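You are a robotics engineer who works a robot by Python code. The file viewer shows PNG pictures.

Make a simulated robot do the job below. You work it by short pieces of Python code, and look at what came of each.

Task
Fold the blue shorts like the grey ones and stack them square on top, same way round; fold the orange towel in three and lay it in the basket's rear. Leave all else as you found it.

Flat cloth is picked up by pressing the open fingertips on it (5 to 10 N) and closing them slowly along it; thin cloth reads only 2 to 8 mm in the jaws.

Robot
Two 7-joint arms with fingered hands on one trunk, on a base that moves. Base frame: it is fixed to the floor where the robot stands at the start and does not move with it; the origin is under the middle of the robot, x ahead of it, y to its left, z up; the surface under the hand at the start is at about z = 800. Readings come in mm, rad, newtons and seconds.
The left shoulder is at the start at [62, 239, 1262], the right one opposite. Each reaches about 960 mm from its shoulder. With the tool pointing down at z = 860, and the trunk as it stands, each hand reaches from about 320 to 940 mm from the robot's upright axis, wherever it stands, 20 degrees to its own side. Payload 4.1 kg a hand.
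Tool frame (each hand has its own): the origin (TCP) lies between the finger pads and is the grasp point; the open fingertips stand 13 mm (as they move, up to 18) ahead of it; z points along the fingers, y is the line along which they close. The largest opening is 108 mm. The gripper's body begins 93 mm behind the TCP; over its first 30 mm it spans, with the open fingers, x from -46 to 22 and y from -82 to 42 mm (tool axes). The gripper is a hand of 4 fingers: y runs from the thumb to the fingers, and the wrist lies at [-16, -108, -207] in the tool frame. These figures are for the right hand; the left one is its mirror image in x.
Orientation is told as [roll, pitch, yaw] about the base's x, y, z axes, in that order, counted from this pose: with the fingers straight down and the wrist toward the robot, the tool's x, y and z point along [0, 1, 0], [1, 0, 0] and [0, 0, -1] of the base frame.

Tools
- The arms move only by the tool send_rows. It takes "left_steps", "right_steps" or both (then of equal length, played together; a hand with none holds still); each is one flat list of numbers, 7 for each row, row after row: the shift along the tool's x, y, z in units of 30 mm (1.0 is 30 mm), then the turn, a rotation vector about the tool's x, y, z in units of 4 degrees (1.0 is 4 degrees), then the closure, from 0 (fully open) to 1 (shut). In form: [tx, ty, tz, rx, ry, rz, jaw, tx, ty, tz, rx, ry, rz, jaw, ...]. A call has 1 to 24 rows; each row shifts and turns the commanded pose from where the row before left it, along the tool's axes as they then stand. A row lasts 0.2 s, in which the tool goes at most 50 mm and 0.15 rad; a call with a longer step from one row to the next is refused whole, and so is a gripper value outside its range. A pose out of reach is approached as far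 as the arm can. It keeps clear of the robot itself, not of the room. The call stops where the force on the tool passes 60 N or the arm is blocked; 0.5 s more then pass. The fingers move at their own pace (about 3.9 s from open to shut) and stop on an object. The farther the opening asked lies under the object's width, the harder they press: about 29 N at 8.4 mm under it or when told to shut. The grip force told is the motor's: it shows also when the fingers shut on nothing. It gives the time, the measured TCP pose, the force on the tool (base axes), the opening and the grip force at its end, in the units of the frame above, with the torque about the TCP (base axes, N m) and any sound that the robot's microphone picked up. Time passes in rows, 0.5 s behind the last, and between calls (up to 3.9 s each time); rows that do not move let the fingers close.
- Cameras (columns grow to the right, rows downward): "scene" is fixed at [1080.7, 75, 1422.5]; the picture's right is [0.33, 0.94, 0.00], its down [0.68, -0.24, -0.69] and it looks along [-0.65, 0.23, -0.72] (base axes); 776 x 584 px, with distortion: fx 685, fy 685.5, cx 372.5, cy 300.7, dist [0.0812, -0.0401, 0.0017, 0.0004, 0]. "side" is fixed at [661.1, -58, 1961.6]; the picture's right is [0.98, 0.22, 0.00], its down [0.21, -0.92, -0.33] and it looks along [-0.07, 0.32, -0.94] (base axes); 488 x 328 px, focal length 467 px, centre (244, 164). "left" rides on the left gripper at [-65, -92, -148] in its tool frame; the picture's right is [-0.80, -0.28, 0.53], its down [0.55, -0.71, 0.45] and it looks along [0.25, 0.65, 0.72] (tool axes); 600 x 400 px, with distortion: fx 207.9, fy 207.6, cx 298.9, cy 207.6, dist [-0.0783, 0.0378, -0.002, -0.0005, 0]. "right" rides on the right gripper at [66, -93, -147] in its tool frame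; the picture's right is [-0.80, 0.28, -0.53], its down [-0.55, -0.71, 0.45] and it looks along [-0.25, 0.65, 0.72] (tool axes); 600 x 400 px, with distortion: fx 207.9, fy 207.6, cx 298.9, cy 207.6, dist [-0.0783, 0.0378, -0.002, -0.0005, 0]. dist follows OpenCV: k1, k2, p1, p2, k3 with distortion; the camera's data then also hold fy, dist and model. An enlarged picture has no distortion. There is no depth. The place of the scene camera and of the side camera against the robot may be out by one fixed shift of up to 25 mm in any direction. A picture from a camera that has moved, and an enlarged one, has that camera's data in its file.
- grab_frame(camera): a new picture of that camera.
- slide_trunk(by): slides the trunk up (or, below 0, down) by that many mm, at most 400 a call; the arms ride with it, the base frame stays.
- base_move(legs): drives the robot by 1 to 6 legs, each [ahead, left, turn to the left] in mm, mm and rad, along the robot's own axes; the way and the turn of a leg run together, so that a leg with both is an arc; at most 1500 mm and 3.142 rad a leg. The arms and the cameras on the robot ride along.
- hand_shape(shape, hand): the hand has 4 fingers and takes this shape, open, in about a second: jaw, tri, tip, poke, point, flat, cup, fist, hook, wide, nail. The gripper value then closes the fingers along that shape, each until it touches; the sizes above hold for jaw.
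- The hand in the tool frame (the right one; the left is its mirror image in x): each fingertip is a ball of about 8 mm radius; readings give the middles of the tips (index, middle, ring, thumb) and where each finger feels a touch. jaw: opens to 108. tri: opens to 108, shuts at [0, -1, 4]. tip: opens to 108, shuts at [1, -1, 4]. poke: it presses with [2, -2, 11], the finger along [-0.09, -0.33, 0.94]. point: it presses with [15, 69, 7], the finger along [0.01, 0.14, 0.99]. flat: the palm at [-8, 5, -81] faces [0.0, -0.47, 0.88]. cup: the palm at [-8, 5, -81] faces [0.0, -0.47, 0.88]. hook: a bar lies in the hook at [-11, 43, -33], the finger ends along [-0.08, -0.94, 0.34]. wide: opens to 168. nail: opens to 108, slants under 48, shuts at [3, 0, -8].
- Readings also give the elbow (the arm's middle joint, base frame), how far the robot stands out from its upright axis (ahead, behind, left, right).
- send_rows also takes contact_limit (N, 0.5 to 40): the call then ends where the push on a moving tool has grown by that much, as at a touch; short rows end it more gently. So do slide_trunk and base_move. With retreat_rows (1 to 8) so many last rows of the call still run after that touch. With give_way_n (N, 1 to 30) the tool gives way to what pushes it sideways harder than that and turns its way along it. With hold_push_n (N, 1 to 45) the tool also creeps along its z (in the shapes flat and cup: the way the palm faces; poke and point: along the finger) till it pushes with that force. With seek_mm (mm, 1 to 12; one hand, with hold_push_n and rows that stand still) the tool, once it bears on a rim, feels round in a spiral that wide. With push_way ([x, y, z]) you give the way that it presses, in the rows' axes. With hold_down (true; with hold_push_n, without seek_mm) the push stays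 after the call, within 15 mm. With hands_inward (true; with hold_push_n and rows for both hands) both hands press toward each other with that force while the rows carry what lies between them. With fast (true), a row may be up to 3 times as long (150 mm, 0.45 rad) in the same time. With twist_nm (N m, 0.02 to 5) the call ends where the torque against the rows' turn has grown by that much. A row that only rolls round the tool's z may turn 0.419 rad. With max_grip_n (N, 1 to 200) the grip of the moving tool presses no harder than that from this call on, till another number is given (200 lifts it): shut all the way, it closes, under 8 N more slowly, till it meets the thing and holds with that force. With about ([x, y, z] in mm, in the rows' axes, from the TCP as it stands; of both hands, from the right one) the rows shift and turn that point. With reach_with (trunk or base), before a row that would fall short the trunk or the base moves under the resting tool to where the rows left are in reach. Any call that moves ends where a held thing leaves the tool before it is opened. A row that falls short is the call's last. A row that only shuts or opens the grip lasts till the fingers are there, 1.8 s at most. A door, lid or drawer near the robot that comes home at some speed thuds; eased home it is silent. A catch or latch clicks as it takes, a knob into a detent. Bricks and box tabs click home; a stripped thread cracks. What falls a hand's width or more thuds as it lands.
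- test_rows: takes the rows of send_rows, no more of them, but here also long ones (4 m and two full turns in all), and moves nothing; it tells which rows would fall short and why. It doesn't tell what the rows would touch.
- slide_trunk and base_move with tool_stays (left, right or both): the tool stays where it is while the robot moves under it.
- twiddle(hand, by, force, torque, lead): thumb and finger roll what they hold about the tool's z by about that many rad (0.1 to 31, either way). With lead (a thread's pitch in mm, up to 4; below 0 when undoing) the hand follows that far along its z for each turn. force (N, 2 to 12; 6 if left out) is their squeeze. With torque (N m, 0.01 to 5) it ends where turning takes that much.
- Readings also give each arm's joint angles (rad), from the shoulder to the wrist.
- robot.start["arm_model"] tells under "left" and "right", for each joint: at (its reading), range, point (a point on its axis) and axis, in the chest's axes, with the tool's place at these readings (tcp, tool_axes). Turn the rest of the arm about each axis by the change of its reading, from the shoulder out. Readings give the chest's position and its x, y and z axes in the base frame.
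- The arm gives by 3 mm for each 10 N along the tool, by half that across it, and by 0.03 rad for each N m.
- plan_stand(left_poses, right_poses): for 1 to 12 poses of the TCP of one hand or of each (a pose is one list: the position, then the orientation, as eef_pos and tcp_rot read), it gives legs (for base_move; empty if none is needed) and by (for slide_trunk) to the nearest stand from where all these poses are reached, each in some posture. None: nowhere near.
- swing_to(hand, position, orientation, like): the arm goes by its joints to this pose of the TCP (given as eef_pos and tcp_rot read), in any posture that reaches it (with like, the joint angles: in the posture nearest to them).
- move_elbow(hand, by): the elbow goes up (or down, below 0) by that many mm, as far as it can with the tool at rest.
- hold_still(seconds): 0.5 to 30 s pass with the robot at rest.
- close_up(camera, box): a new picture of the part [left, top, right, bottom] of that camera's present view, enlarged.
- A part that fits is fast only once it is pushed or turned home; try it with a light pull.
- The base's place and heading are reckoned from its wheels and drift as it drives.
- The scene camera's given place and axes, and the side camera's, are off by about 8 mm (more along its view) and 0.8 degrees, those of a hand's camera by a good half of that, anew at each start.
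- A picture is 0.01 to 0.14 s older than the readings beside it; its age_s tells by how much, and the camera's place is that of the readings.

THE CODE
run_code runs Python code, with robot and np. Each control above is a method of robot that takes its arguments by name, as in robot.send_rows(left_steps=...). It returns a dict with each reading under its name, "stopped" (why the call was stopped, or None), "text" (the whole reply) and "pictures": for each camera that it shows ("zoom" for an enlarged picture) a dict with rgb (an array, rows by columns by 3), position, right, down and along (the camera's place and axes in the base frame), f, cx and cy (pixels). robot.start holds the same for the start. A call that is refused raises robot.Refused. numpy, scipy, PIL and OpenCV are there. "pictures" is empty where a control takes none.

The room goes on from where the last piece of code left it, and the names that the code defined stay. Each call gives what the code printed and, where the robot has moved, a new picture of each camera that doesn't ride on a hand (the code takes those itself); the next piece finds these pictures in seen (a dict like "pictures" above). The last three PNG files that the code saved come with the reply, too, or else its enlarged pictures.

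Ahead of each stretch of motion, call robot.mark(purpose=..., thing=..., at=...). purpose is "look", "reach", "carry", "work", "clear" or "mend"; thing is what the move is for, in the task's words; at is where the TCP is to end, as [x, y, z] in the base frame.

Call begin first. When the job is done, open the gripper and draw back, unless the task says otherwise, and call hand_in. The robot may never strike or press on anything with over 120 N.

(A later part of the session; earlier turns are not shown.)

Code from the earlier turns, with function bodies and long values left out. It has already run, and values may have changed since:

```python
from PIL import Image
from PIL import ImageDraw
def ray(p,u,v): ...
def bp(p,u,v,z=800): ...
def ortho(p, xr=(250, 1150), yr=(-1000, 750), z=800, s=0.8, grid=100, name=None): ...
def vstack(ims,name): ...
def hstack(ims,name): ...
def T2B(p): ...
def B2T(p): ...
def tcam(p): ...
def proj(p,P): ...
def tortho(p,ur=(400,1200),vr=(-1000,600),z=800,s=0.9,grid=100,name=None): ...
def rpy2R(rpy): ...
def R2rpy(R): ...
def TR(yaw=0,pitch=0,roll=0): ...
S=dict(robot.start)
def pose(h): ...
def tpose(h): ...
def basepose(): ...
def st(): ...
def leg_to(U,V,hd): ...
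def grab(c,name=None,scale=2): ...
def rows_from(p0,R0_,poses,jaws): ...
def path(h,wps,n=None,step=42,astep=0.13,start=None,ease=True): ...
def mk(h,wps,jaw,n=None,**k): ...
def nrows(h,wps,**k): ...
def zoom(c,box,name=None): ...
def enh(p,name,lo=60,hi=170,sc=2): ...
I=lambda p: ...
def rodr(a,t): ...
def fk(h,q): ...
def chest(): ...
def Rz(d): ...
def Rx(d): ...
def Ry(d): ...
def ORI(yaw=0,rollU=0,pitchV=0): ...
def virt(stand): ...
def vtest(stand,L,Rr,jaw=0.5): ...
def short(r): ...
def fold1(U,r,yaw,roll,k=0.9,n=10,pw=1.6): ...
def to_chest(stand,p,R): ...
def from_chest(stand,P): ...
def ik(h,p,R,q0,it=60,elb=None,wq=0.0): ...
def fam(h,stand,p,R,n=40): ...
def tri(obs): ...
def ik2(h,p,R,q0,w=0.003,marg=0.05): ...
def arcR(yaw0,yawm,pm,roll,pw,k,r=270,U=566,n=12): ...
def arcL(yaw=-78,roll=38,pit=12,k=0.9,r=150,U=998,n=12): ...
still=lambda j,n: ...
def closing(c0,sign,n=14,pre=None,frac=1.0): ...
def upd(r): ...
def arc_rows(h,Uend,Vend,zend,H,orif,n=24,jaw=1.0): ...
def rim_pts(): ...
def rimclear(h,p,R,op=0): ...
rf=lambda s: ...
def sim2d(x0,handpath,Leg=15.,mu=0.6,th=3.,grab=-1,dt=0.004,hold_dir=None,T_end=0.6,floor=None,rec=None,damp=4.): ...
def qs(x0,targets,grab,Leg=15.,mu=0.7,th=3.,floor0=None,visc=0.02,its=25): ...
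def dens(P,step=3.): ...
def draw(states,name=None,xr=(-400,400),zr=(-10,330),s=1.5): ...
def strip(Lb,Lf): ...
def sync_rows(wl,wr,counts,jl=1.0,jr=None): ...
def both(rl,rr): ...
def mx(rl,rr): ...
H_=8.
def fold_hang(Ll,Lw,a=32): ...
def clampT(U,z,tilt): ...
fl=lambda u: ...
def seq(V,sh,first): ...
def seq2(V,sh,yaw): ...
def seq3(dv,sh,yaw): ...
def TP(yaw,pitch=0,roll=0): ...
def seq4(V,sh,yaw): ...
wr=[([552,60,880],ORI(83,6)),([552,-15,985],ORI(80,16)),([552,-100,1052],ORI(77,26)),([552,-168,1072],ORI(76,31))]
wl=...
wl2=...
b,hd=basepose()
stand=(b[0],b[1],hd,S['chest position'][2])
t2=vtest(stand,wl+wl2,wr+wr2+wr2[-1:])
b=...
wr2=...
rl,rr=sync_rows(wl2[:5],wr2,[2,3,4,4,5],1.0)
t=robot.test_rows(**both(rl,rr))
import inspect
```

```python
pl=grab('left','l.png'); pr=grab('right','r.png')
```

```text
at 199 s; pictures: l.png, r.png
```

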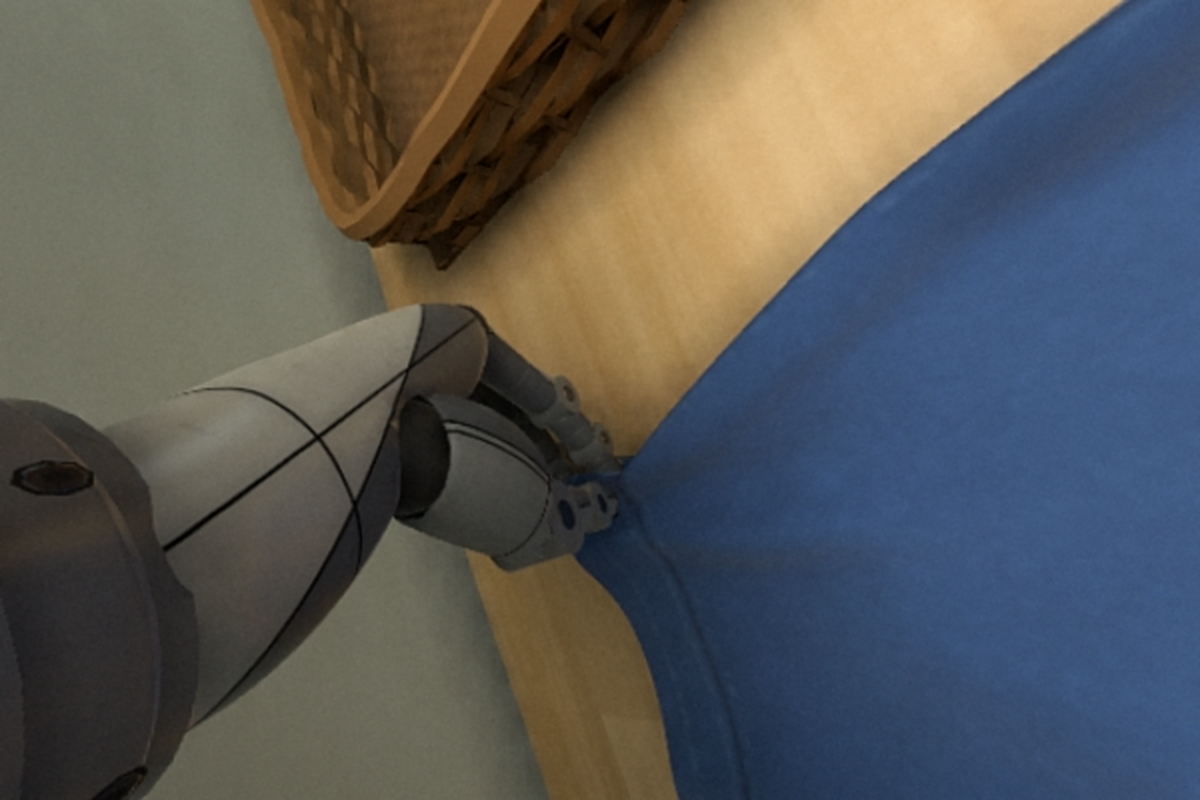

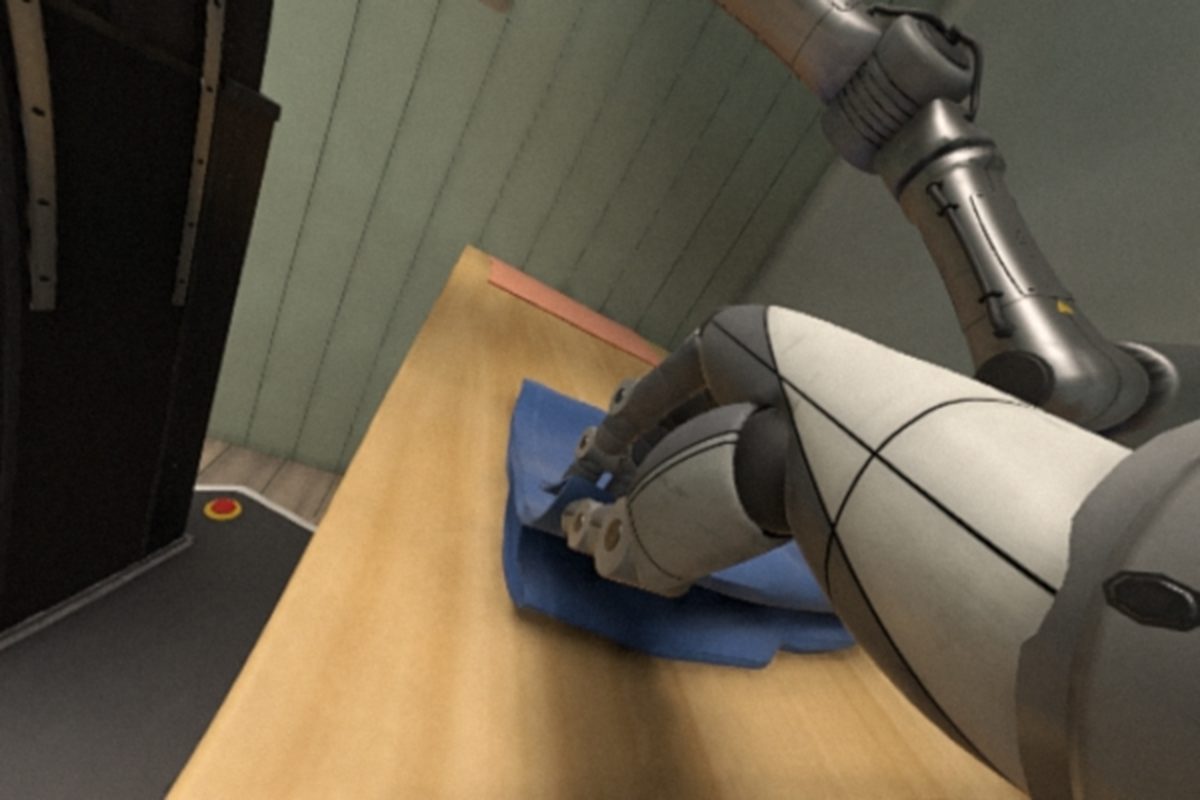

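```python
WL=[([988,-334,841],ORI(-76,29,14)),([988,-351,851],ORI(-76,25,15)),([982,-368,900],ORI(-68,16,14)),([965,-345,965],ORI(-50,5,10))]
WR=[([550,-412,863],ORI(76,29)),([550,-431,878],ORI(74,26)),([555,-460,935],ORI(68,16)),([600,-465,985],ORI(50,10))]
rl,rr=sync_rows(WL,WR,[3,6,6,5],[1,1,0.74,0.45,0.3],[1,1,0.74,0.45,0.3])
print(mx(rl,rr)); print(short(robot.test_rows(**both(rl,rr))))
for (p,R),op in zip(WR,[6,28,60,75]): print(rimclear('right',p,R,op))
for (p,R),op in zip(WL,[6,28,60,75]): print(rimclear('left',p,R,op))
```

```text
[(17, np.float64(4.2)), (16, np.float64(3.8))]
every row is in reach
(np.float64(20.1), 14)
(np.float64(27.0), 13)
(np.float64(45.8), 0)
(np.float64(97.5), 0)
(np.float64(95.2), 10)
(np.float64(89.8), 9)
(np.float64(92.4), 9)
(np.float64(143.6), 7)
at 199 s; pictures: scene, side
```

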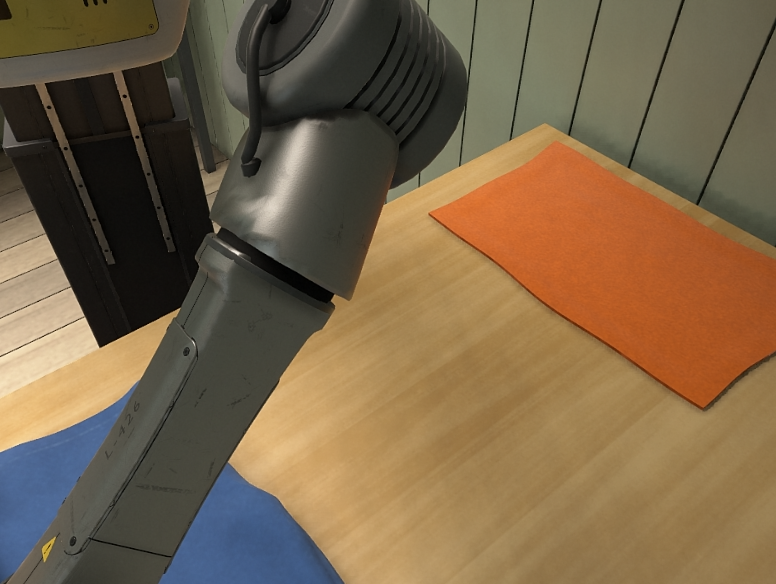

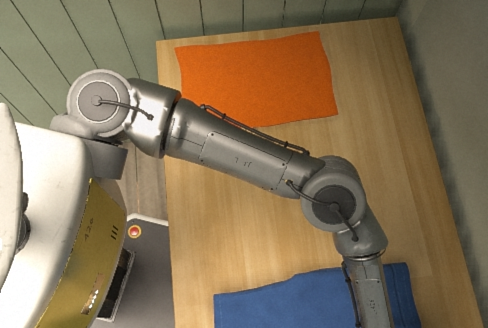

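```python
robot.mark(purpose='clear',thing='blue shorts',at=T2B([965,-345,965]).tolist())
r=upd(robot.send_rows(**both(rl,rr))); st()
pl=grab('left','l.png'); pr=grab('right','r.png')
```

```text
t 203.9 stopped None base (array([256.5, -91.3]), np.float64(-20.06)) chest z 1265.3 out [820.0, 290.0, 400.0, 570.0]
left [ 964.9 -342.2  965.6] [ 10.7  -2.4 -49.7] F [ 0.2  1.7 -0.2] open 76.4 grip 0.1 elbow [ 806.   50. 1291.] q [1.534, 0.609, -1.798, 1.595, 0.764, -0.801, 1.227]
right [ 600.3 -465.1  984.9] [ 6.7 -7.6 49.7] F [-1.5 -0.6 -0.8] open 76.6 grip 0.1 elbow [ 393. -657. 1470.] q [2.053, 1.216, -2.557, 2.108, -2.756, -0.319, -1.944]
at 204 s; pictures: scene, side, l.png, r.png
```

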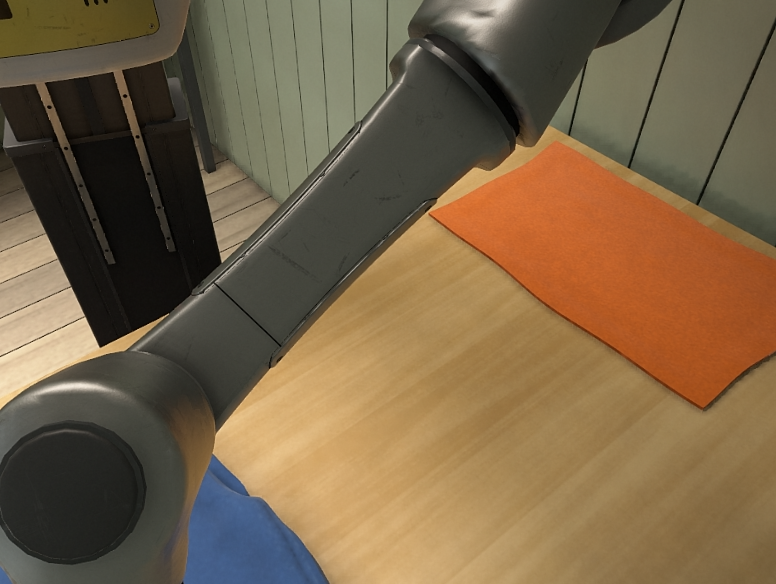

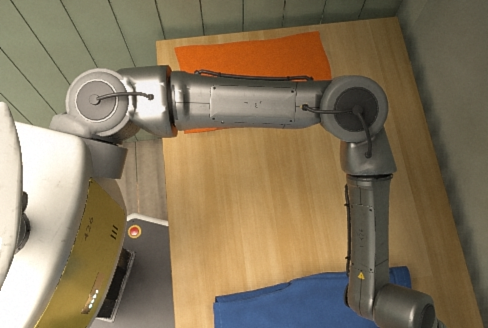

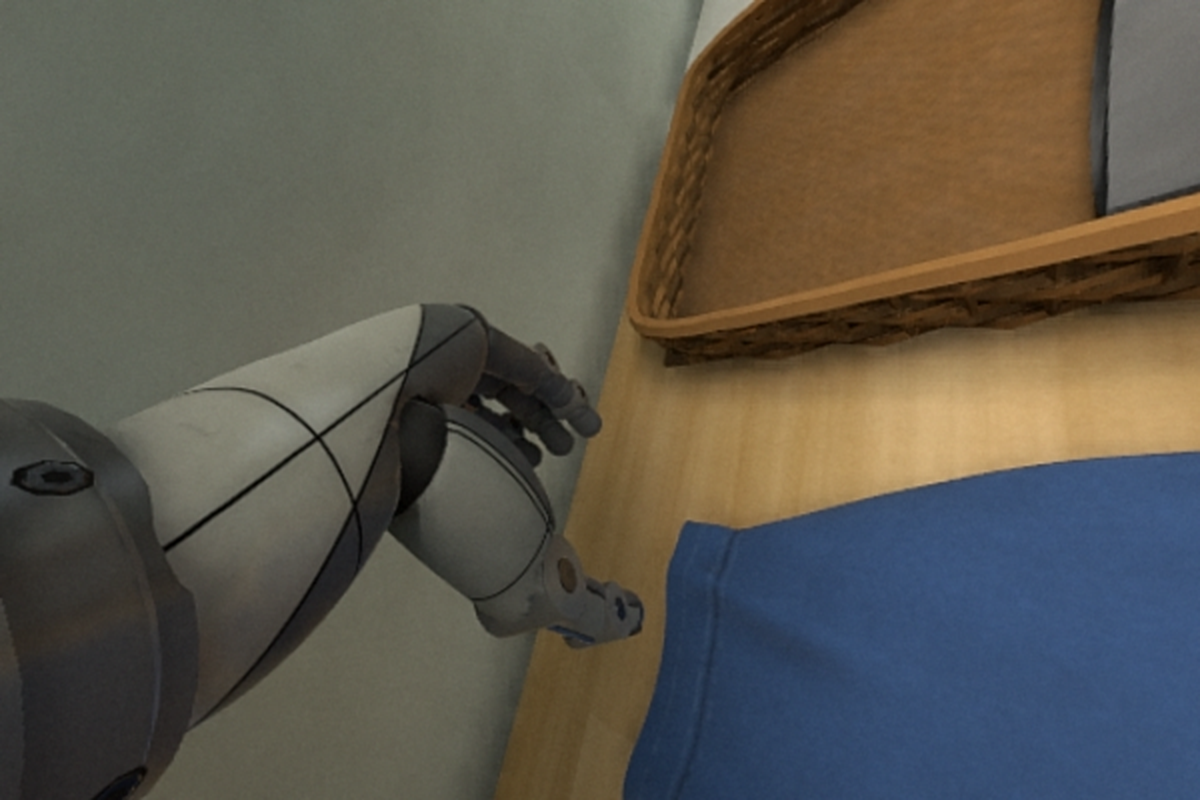

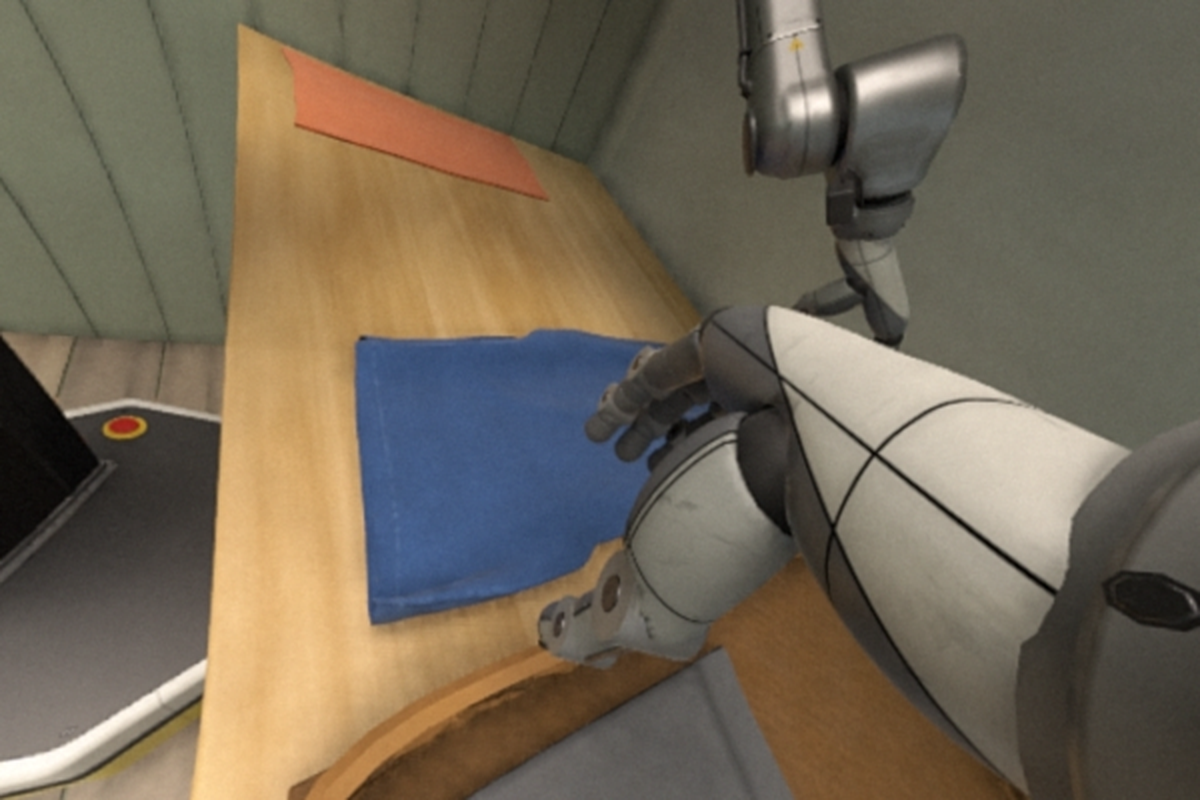

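```python
a=tortho(pl,(450,1150),(-600,-50),808,1.2,50); b=tortho(pr,(450,1150),(-600,-50),808,1.2,50)
hstack([a if isinstance(a,Image.Image) else Image.fromarray(a), b if isinstance(b,Image.Image) else Image.fromarray(b)],'o.png')
zl=zoom('left',[290,220,440,400],'zl.png'); zr=zoom('right',[160,150,340,330],'zr.png')
```

```text
at 204 s; pictures: o.png, zl.png, zr.png
```

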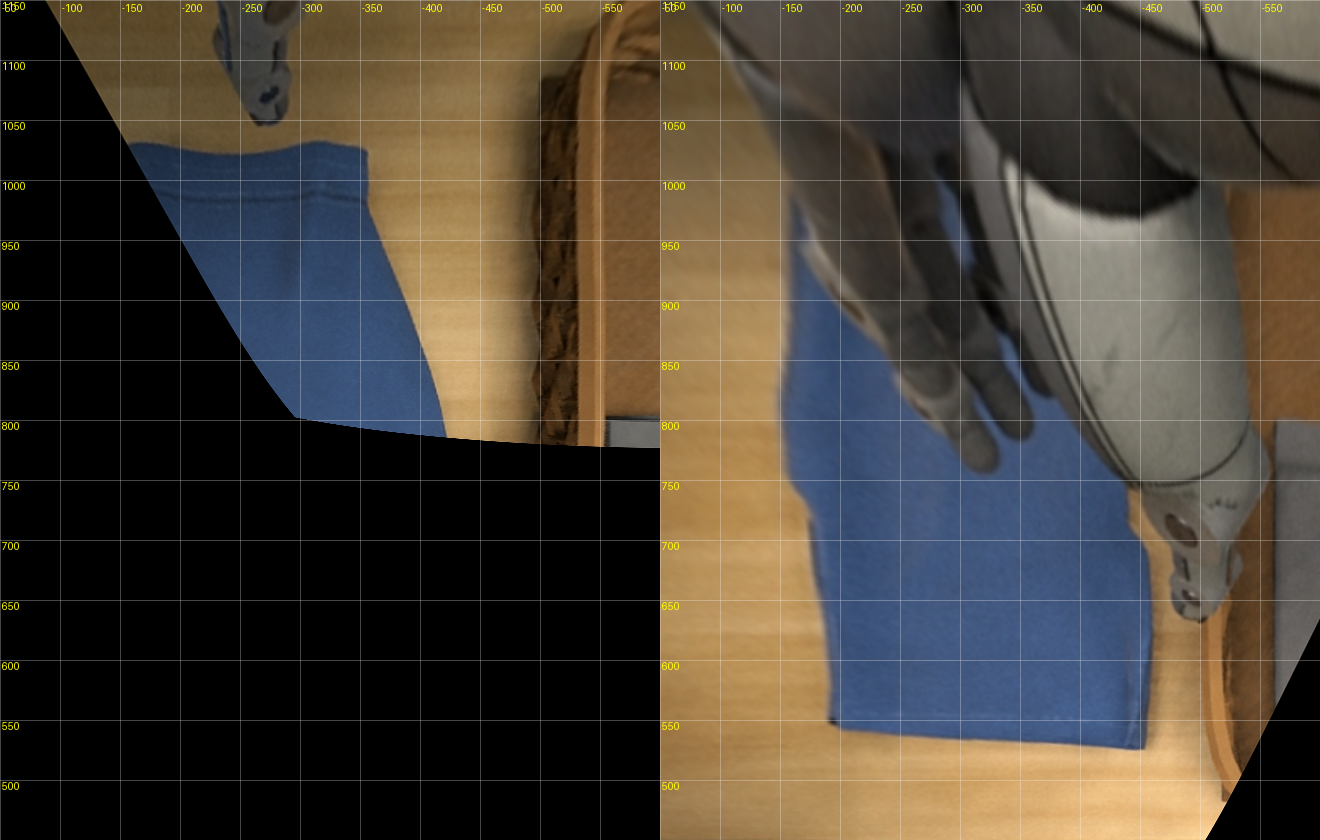

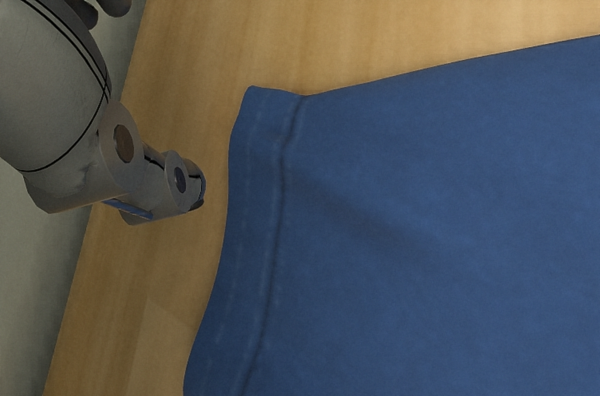

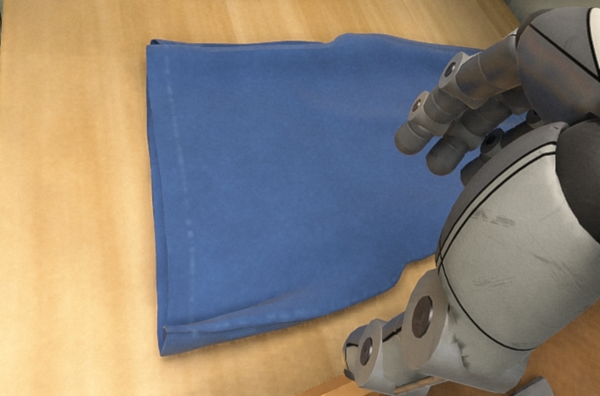

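```python
def camat(pic,h,p,R):
    p0,R0_=pose(h); q=dict(pic)
    q['position']=T2B(p)+R@(R0_.T@(np.array(pic['position'])-p0))
    for k in ['right','down','along']: q[k]=R@(R0_.T@np.array(pic[k]))
    return q
old=camat(pl,'left',[987.8,-322.9,839.6],ORI(-76,31,14))
for uv in [(314,228),(308,229),(290,278),(310,300),(330,370)]:
    print(uv,B2T(bp(old,*uv,805)).round())
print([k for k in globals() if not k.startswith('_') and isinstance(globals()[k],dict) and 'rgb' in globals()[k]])
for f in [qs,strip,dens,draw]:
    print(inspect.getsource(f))
```

```text
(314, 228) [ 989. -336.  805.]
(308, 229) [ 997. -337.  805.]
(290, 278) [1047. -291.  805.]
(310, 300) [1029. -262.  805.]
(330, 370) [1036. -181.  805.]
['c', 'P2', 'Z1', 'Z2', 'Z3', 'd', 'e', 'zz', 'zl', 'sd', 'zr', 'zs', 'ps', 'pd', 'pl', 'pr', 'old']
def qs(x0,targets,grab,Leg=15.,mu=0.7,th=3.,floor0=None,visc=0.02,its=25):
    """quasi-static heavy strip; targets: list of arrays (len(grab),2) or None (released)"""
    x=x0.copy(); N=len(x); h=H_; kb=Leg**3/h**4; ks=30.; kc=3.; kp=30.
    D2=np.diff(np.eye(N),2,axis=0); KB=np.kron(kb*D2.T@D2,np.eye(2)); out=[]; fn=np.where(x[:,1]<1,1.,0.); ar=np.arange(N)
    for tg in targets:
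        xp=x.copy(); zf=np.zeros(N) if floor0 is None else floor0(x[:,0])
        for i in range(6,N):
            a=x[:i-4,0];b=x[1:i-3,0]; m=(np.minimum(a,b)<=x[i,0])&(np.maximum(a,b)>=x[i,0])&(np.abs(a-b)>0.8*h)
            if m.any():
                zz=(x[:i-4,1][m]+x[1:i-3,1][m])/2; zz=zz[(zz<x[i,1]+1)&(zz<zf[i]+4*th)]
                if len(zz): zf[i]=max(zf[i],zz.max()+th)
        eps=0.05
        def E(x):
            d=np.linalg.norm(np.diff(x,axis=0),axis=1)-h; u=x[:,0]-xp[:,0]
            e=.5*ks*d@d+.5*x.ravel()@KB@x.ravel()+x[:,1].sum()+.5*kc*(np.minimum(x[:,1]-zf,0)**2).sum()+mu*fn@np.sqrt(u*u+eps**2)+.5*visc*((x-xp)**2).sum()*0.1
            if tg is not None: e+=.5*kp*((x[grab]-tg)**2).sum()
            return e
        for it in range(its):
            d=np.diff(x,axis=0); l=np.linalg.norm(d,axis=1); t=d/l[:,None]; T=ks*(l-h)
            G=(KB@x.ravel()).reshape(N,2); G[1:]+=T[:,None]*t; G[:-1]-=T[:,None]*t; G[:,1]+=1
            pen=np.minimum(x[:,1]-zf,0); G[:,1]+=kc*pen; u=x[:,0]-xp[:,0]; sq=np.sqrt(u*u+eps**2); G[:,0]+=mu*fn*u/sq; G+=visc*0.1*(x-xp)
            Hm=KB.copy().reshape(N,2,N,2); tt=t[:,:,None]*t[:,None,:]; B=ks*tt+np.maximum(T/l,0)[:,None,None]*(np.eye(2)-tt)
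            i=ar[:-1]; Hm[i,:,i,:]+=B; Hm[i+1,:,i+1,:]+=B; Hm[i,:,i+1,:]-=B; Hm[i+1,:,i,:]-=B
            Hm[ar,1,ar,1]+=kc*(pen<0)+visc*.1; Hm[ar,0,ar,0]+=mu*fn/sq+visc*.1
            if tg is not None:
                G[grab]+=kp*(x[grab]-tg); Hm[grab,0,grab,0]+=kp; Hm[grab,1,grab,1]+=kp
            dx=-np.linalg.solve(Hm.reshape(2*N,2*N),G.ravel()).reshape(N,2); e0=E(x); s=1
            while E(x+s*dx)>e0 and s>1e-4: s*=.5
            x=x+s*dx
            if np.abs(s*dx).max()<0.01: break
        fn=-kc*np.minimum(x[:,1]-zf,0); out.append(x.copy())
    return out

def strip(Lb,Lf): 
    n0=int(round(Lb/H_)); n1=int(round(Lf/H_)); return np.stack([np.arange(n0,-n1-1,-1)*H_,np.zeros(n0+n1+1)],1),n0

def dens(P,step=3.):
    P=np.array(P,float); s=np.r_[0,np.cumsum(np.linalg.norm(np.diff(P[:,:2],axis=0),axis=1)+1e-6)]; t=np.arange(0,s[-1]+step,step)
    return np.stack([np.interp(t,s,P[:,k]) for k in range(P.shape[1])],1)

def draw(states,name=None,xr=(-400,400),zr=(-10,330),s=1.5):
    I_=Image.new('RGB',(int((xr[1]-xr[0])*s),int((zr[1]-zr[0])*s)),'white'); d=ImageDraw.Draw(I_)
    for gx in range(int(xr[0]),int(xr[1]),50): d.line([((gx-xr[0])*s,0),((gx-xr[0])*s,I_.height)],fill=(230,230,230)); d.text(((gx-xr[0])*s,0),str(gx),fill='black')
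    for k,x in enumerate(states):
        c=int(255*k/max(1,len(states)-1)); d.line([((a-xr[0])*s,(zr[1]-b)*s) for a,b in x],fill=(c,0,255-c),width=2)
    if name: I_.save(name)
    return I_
at 204 s; pictures: none, as the robot has not moved
```

```python
ims=[]
for k in ['c','P2','Z1','Z2','Z3','d','e','zz','sd','zs']:
    im=I(globals()[k]); im=im.resize((300,int(300*im.height/im.width))); ImageDraw.Draw(im).text((5,5),k,fill='red'); ims.append(im)
hstack(ims[:5],'a1.png'); hstack(ims[5:],'a2.png')
vstack([Image.open('a1.png'),Image.open('a2.png')],'a.png')
import os; os.remove('a1.png'); os.remove('a2.png')
z=zoom('side',[340,250,440,328],'zs.png')
print(sorted([(round(os.path.getmtime(f)),f) for f in os.listdir('.') if f.endswith('.png')])[-25:])
```

```text
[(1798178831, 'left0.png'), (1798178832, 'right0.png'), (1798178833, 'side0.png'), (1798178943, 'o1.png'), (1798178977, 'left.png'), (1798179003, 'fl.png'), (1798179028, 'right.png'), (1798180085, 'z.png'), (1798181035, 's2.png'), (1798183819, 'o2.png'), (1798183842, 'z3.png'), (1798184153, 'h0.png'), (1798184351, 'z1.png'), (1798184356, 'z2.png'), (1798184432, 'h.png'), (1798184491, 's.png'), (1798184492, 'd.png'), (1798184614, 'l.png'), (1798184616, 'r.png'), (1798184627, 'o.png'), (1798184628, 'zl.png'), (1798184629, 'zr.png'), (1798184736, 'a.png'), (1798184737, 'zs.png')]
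at 204 s; pictures: a.png, zs.png
```

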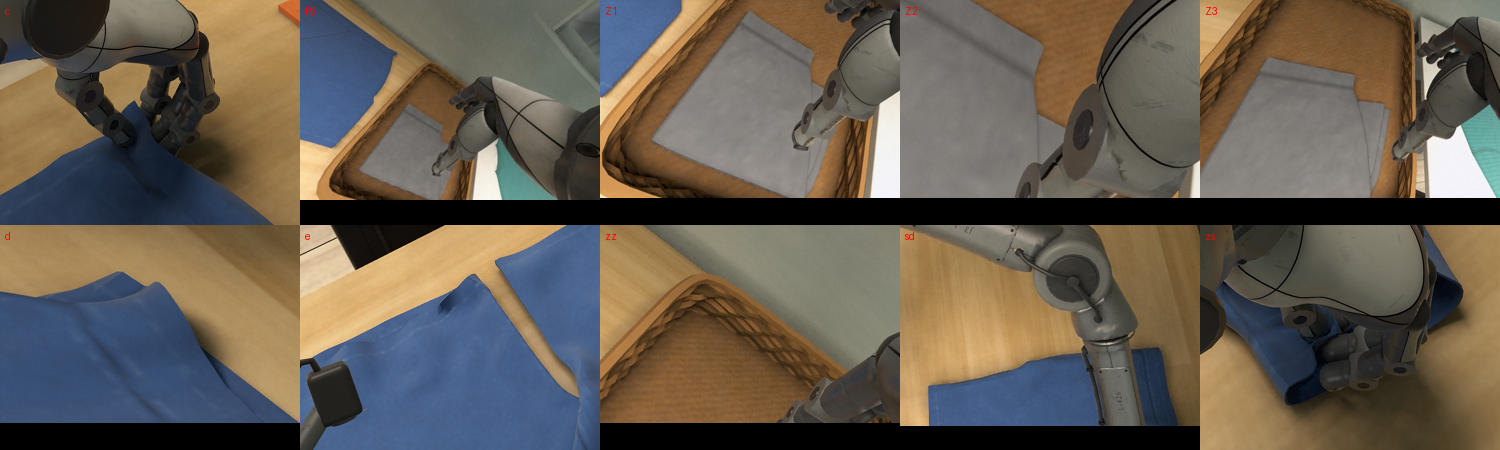

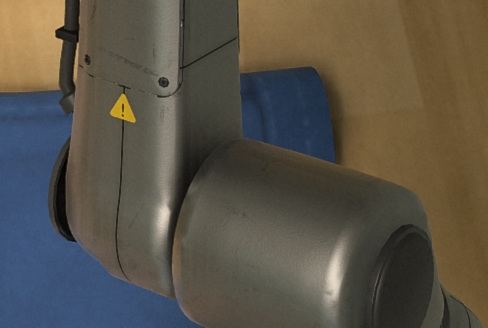

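```python
def GO(h,yaw,roll,pitch): 
    s=1 if h=='right' else -1
    return ORI(s*yaw,s*roll,pitch)
for stand in [(260,-245,0,1265)]:
  for yaw,roll in [(0,10),(5,10),(10,8),(10,12),(15,8),(20,7)]:
    WL=[([960,-170,965],GO('left',yaw+10,roll,0)),([997,-184,815],GO('left',yaw,roll,-5)),([960,-184,815],GO('left',yaw,roll,-10))]
    WR=[([850,-400,965],GO('right',yaw+10,roll,0)),([997,-312,815],GO('right',yaw,roll,-5)),([960,-312,815],GO('right',yaw,roll,-10))]
    print(stand,yaw,roll,short(vtest(stand,WL,WR)))
```

```text
(260, -245, 0, 1265) 0 10 every row is in reach
(260, -245, 0, 1265) 5 10 every row is in reach
(260, -245, 0, 1265) 10 8 every row is in reach
(260, -245, 0, 1265) 10 12 every row is in reach
(260, -245, 0, 1265) 15 8 right hand would fall short: row 2 (row 2: joint 3 at its end (1 is at the shoulder); short by 17.0 mm and 0.017 rad; another posture of the arm reaches the last pose; )
(260, -245, 0, 1265) 20 7 every row is in reach
at 204 s; pictures: scene, side
```

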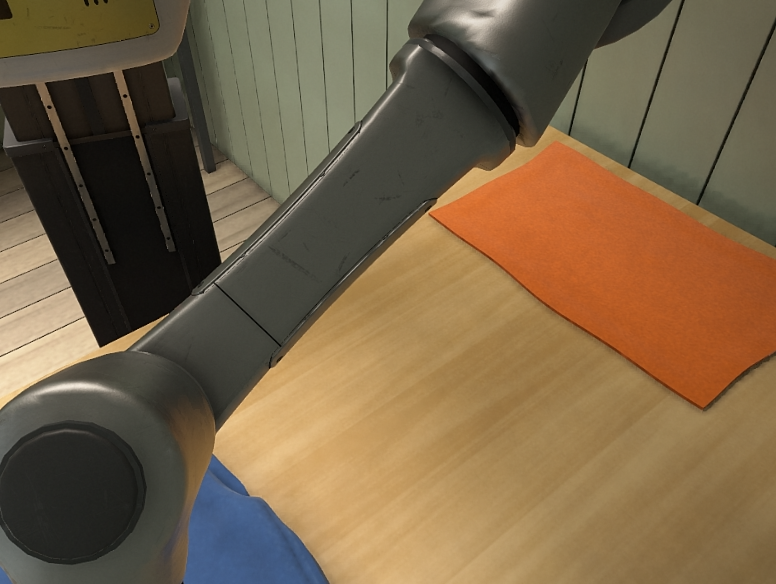

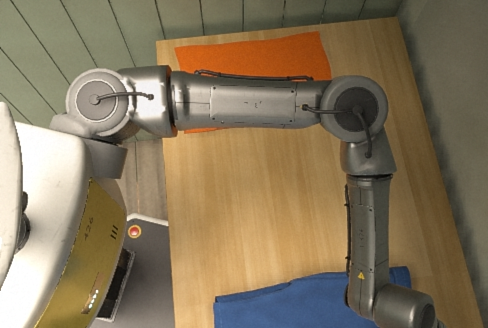

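```python
stand=(260,-245,0,1265)
for sp,yaw,roll in [(128,0,0),(128,0,5),(128,0,8),(100,0,10),(100,10,10),(60,0,0)]:
    WL=[([960,-170,965],GO('left',yaw+10,roll,0)),([997,-184,815],GO('left',yaw,roll,-5))]
    WR=[([850,-400,965],GO('right',yaw+10,roll,0)),([997,-184-sp,815],GO('right',yaw,roll,-5))]
    print(sp,yaw,roll,short(vtest(stand,WL,WR))[:400])
print(H_, robot.start['arm_model']['right'])
```

```text
128 0 0 every row is in reach
128 0 5 every row is in reach
128 0 8 every row is in reach
100 0 10 every row is in reach
100 10 10 every row is in reach
60 0 0 left hand would fall short: row 2 (row 2: the arm would meet the other arm; short by 18.0 mm and 0.017 rad; another posture of the arm reaches the last pose; ) | right hand would fall short: row 2 (row 2: the arm would meet the other arm; short by 53.0 mm and 0.035 rad; another posture of the arm reaches the last pose; )
8.0 {'at': [1.39207, 0.48398, -1.26711, 1.7949, -2.33438, 1.56765, -1.57341], 'range': [[-1.15192, 2.96706], [-0.40143, 2.56563], [-2.56563, 2.56563], [0.03491, 2.51327], [-2.86234, 2.86234], [-2.00713, 2.00713], [-3.00197, 3.00197]], 'point': [[66.4, -168.0, 0.2], [87.7, -236.3, 17.2], [198.9, -262.3, 4.5], [465.4, -292.2, -25.8], [497.2, -186.7, -29.2], [446.3, 38.1, -68.2], [479.6, 38.2, -112.0]], 'axis': [[-0.0008, -0.9559, 0.2938], [-0.175, -0.2891, -0.9412], [0.9678, -0.2261, -0.1105], [0.1129, -0.0024, 0.9936], [0.0043, 1.0, 0.0019], [-0.7958, 0.0046, -0.6056], [0.6056, 0.002, -0.7958]], 'slides': [False, False, False, False, False, False, False], 'tcp': [555.5, 54.8, -274.6], 'tool_axes': [[0.0003, 1.0, 0.0027], [1.0, -0.0004, 0.0047], [0.0048, 0.0027, -1.0]]}
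at 204 s; pictures: scene, side
```

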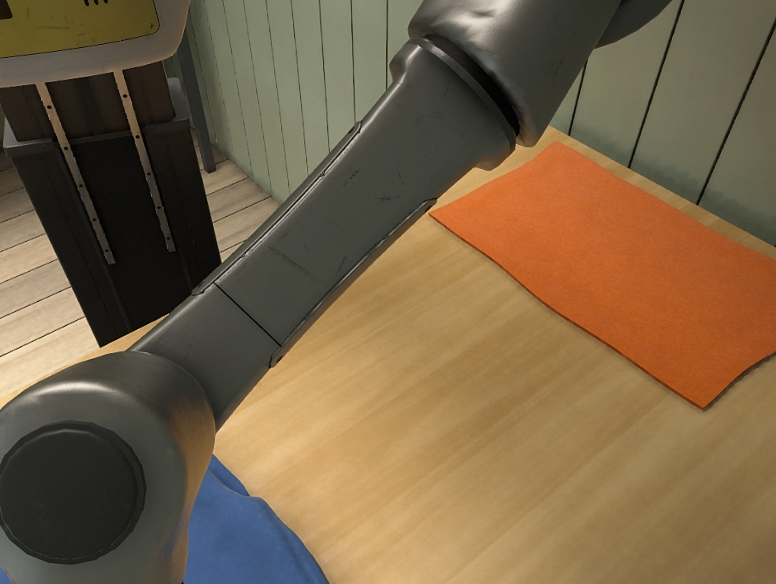

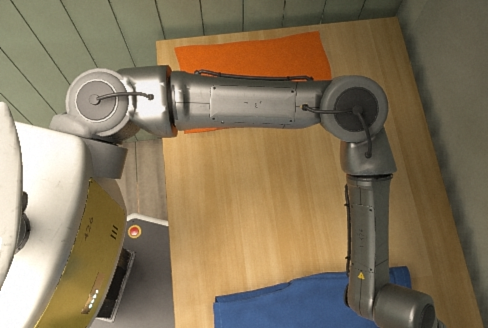

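```python
def floorB(u): return np.where(u>792,-9.,0.)
def simdrape(P,Lh=440,Leg=24,mu=0.8,step=4.):
    # P: waypoints (U,z,pitch) of TCP ; z absolute
    N=int(round(Lh/H_))+1
    D=dens(P,step); u,z,pt=D[0]
    x0=np.stack([np.full(N,u)+np.linspace(0.5,0,N),z-815-np.arange(N)[::-1]*H_],1)
    tg=[np.array([[u+H_*np.sin(np.radians(pt)),z-815-H_*np.cos(np.radians(pt))],[u,z-815]]) for u,z,pt in D]
    out=qs(x0,tg,[N-2,N-1],Leg=Leg,mu=mu,th=8.,floor0=floorB)
    return out
import time
t0=time.time()
P=[(900,1275,0),(880,1240,5),(800,1195,15),(640,1190,20),(560,1170,20),(480,1095,10),(490,1060,0),(600,985,-15),(700,900,-25),(755,850,-30)]
ims=[]
for mu in (0.5,1.0):
    o=simdrape(P,440,24,mu)
    im=draw(o[::18]+[o[-1]],xr=(350,1100),zr=(-20,480),s=1.0); ims.append(im)
    print(mu,'hem',o[-1][0].round(),'fold',o[-1][:,0].min().round(),'min rim dist',min(np.linalg.norm(x-[476,53],axis=1).min() for x in o).round(),time.time()-t0)
hstack(ims,'h.png')
```

```text
0.5 hem [767.  -0.] fold 550.0 min rim dist 44.0 1.552461862564087
1.0 hem [795.  -1.] fold 563.0 min rim dist 61.0 2.97375226020813
at 204 s; pictures: h.png
```

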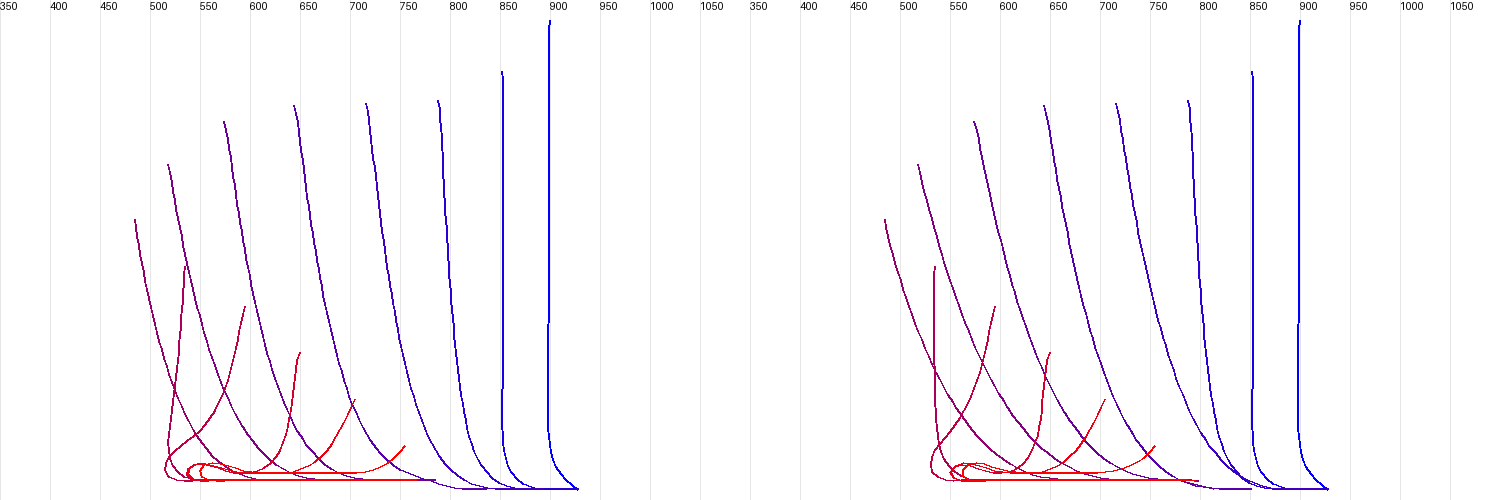

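```python
def pair(U,Vc,z,pitch,sp=128,yaw=8,roll=10):
    return ([U,Vc+sp/2,z],GO('left',yaw,roll,pitch)),([U,Vc-sp/2,z],GO('right',yaw,roll,pitch))
for cz in (1265,1350,1450):
    stand=(0,0,0,cz)
    seq=[(700,815,-8),(680,1000,0),(640,1200,15),(620,1370,25),(620,1240,15),(540,1190,20),(470,1100,10),(490,1060,0),(620,985,-15),(720,900,-25),(790,850,-25)]
    W=[pair(a,0,z,p) for a,z,p in seq]
    WL=[([700,100,965],GO('left',15,10,0))]+[w[0] for w in W]; WR=[([650,-150,965],GO('right',15,10,0))]+[w[1] for w in W]
    print(cz,short(vtest(stand,WL,WR))[:900])
```

```text
1265 left hand would fall short: row 7, 8, 9 (row 7: joint 3, 4 at its end (1 is at the shoulder); short by 4.0 mm and 0.0 rad; another posture of the arm reaches the last pose; ) | right hand would fall short: row 12 (row 12: joint 7 at its end (1 is at the shoulder); short by 18.0 mm and 0.0 rad; another posture of the arm reaches the last pose; )
1350 left hand would fall short: row 12 (row 12: the arm is stretched; short by 24.0 mm and 0.0 rad; the last pose is in reach with the trunk moved by -100.0 mm; ) | right hand would fall short: row 12 (row 12: joint 7 at its end (1 is at the shoulder); short by 45.0 mm and 0.0 rad; the last pose is in reach with the trunk moved by -100.0 mm; )
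1450 left hand would fall short: row 12 (row 12: the arm is stretched; short by 67.0 mm and 0.0 rad; the last pose is in reach with the trunk moved by -200.0 mm; ) | right hand would fall short: row 11, 12 (row 11: joint 7 at its end (1 is at the shoulder); short by 6.0 mm and 0.0 rad; the last pose is in reach with the trunk moved by -200.0 mm; )
at 204 s; pictures: scene, side
```

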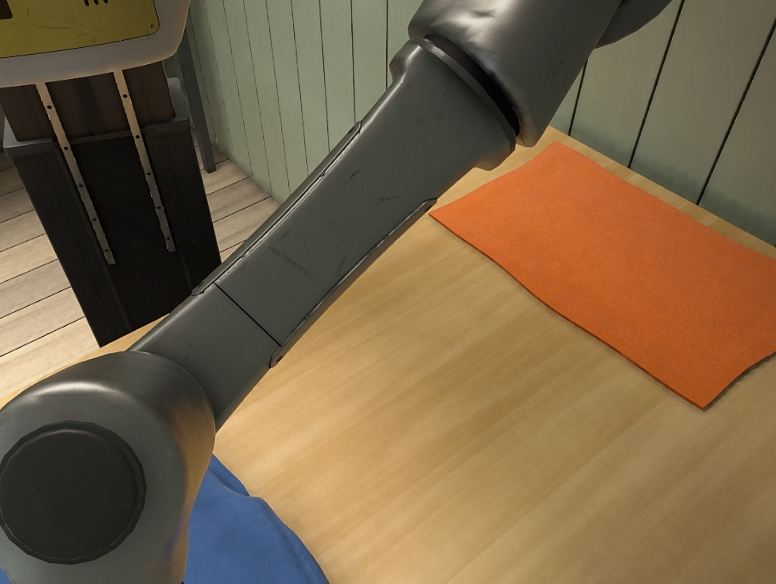

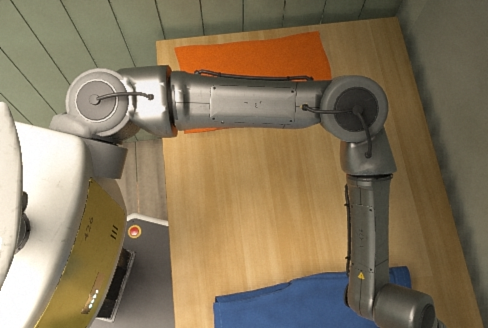

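```python
robot.mark(purpose='reach',thing='blue shorts',at=T2B([997,-184,815]).tolist())
r=upd(robot.base_move(legs=[leg_to(265,-248,0)])); st()
pl=grab('left'); pr=grab('right'); hstack([I(pl),I(pr)],'h.png')
a=tortho(pl,(750,1100),(-500,-100),809,1.7,50); b=tortho(pr,(750,1100),(-500,-100),809,1.7,50)
hstack([a if isinstance(a,Image.Image) else Image.fromarray(a), b if isinstance(b,Image.Image) else Image.fromarray(b)],'o.png')
```

```text
t 206.0 stopped None base (array([ 266.2, -247.5]), np.float64(0.05)) chest z 1265.3 out [820.0, 290.0, 400.0, 570.0]
left [1015.6 -237.6  965.7] [ 10.7  -2.4 -29.4] F [-1.2  2.3 -0.8] open 76.4 grip 0.0 elbow [ 731.   75. 1292.] q [1.534, 0.609, -1.798, 1.595, 0.764, -0.801, 1.227]
right [ 715.8 -479.2  985. ] [ 6.7 -7.6 69.9] F [-0.  -0.6  0.5] open 76.6 grip 0.1 elbow [ 588. -731. 1470.] q [2.053, 1.216, -2.557, 2.108, -2.756, -0.319, -1.944]
at 206 s; pictures: scene, side, h.png, o.png
```

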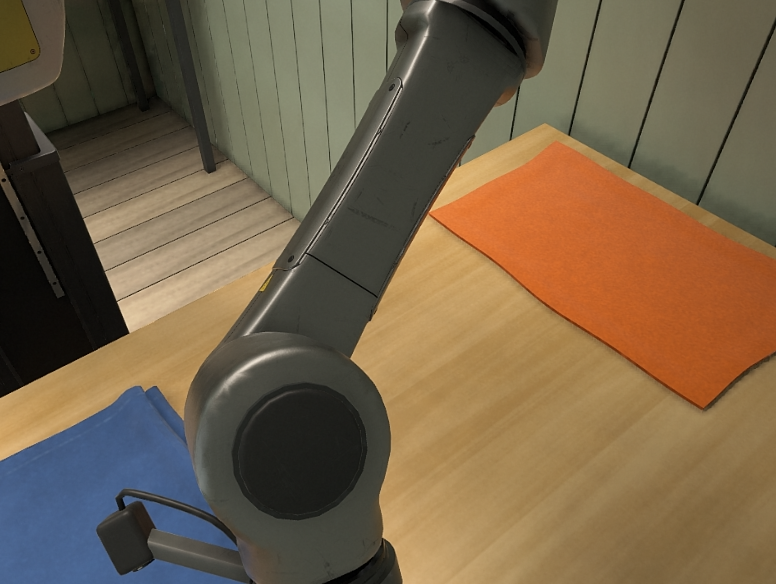

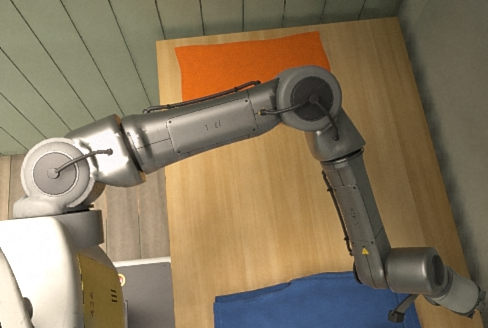

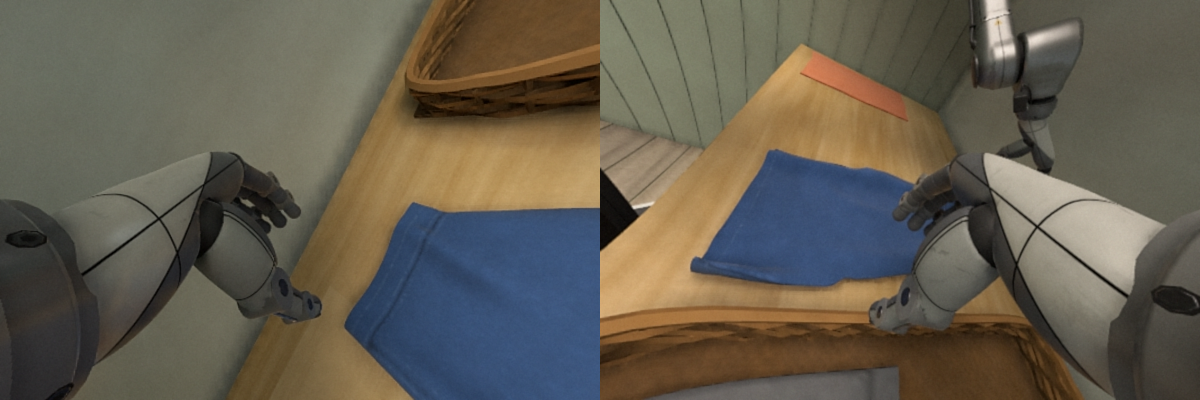

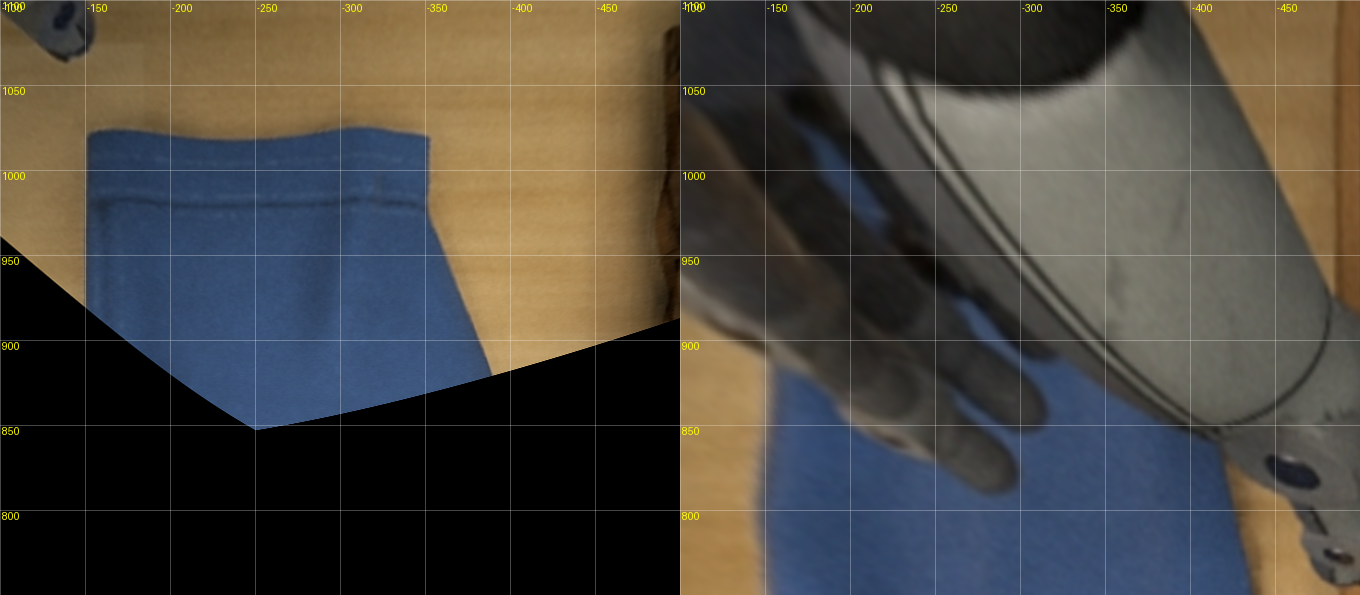

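```python
zr=zoom('right',[70,200,310,320],'zr.png')
WL=[([1005,-195,925],GO('left',18,8,-2)),([999,-184,868],GO('left',8,10,-4))]
WR=[([860,-410,960],GO('right',38,10,0)),([999,-312,868],GO('right',8,10,-4))]
rl,rr=sync_rows(WL,WR,[7,8],0.3)
print(mx(rl,rr)); print(short(robot.test_rows(**both(rl,rr))))
```

```text
[(10, np.float64(3.1)), (26, np.float64(4.6))]
right hand would fall short: row 15 (row 15: joint 3 at its end (1 is at the shoulder); short by 22.0 mm and 0.052 rad; another posture of the arm reaches the last pose; )
at 206 s; pictures: scene, side, zr.png
```

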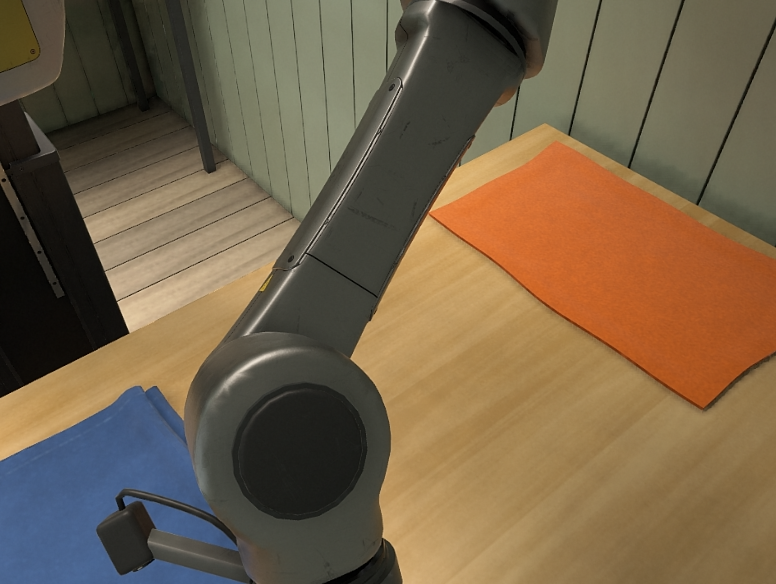

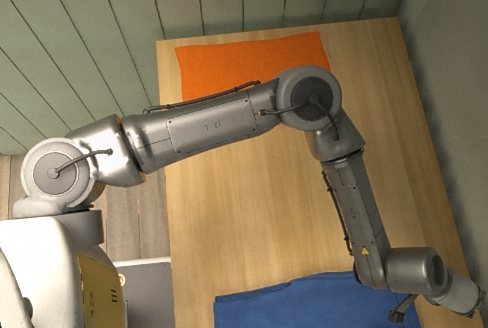

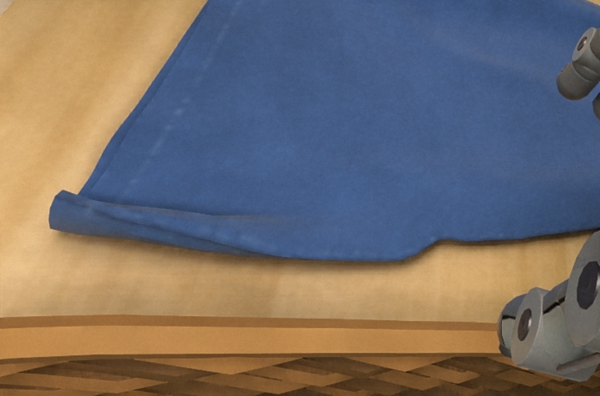

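```python
print([k for k in S.keys()])
print(S['chest position'],[S[k] for k in S if k.startswith('chest') and k!='chest position'])
def chest():
    c=np.array(S['chest position'],float); ks=[k for k in S if k.startswith('chest') and k!='chest position']
    return c,ks
print(chest())
```

```text
['stopped', 'text', 'clock', 'left_eef_pos', 'left_tcp_rot', 'left_force', 'left_torque', 'left_opening', 'left_grasp_force', 'left_shape', 'left_fingertips', 'left_joint angles', 'left_elbow', 'right_eef_pos', 'right_tcp_rot', 'right_force', 'right_torque', 'right_opening', 'right_grasp_force', 'right_shape', 'right_fingertips', 'right_joint angles', 'right_elbow', 'trunk travel left (down, up)', 'robot x, y, heading', 'stands out', 'chest position', 'chest axes', 'pictures', 'arm_model', "right joints allow a turn about the tool's z of", "left joints allow a turn about the tool's z of", 'left_mean force', 'left_touch', 'right_mean force', 'right_touch']
[339.4, -146.7, 1265.3] [[[0.9435, 0.3313, -0.0045], [-0.3313, 0.9435, 0.0009], [0.0046, 0.0007, 1.0]]]
(array([ 339.4, -146.7, 1265.3]), ['chest axes'])
at 206 s; pictures: none, as the robot has not moved
```

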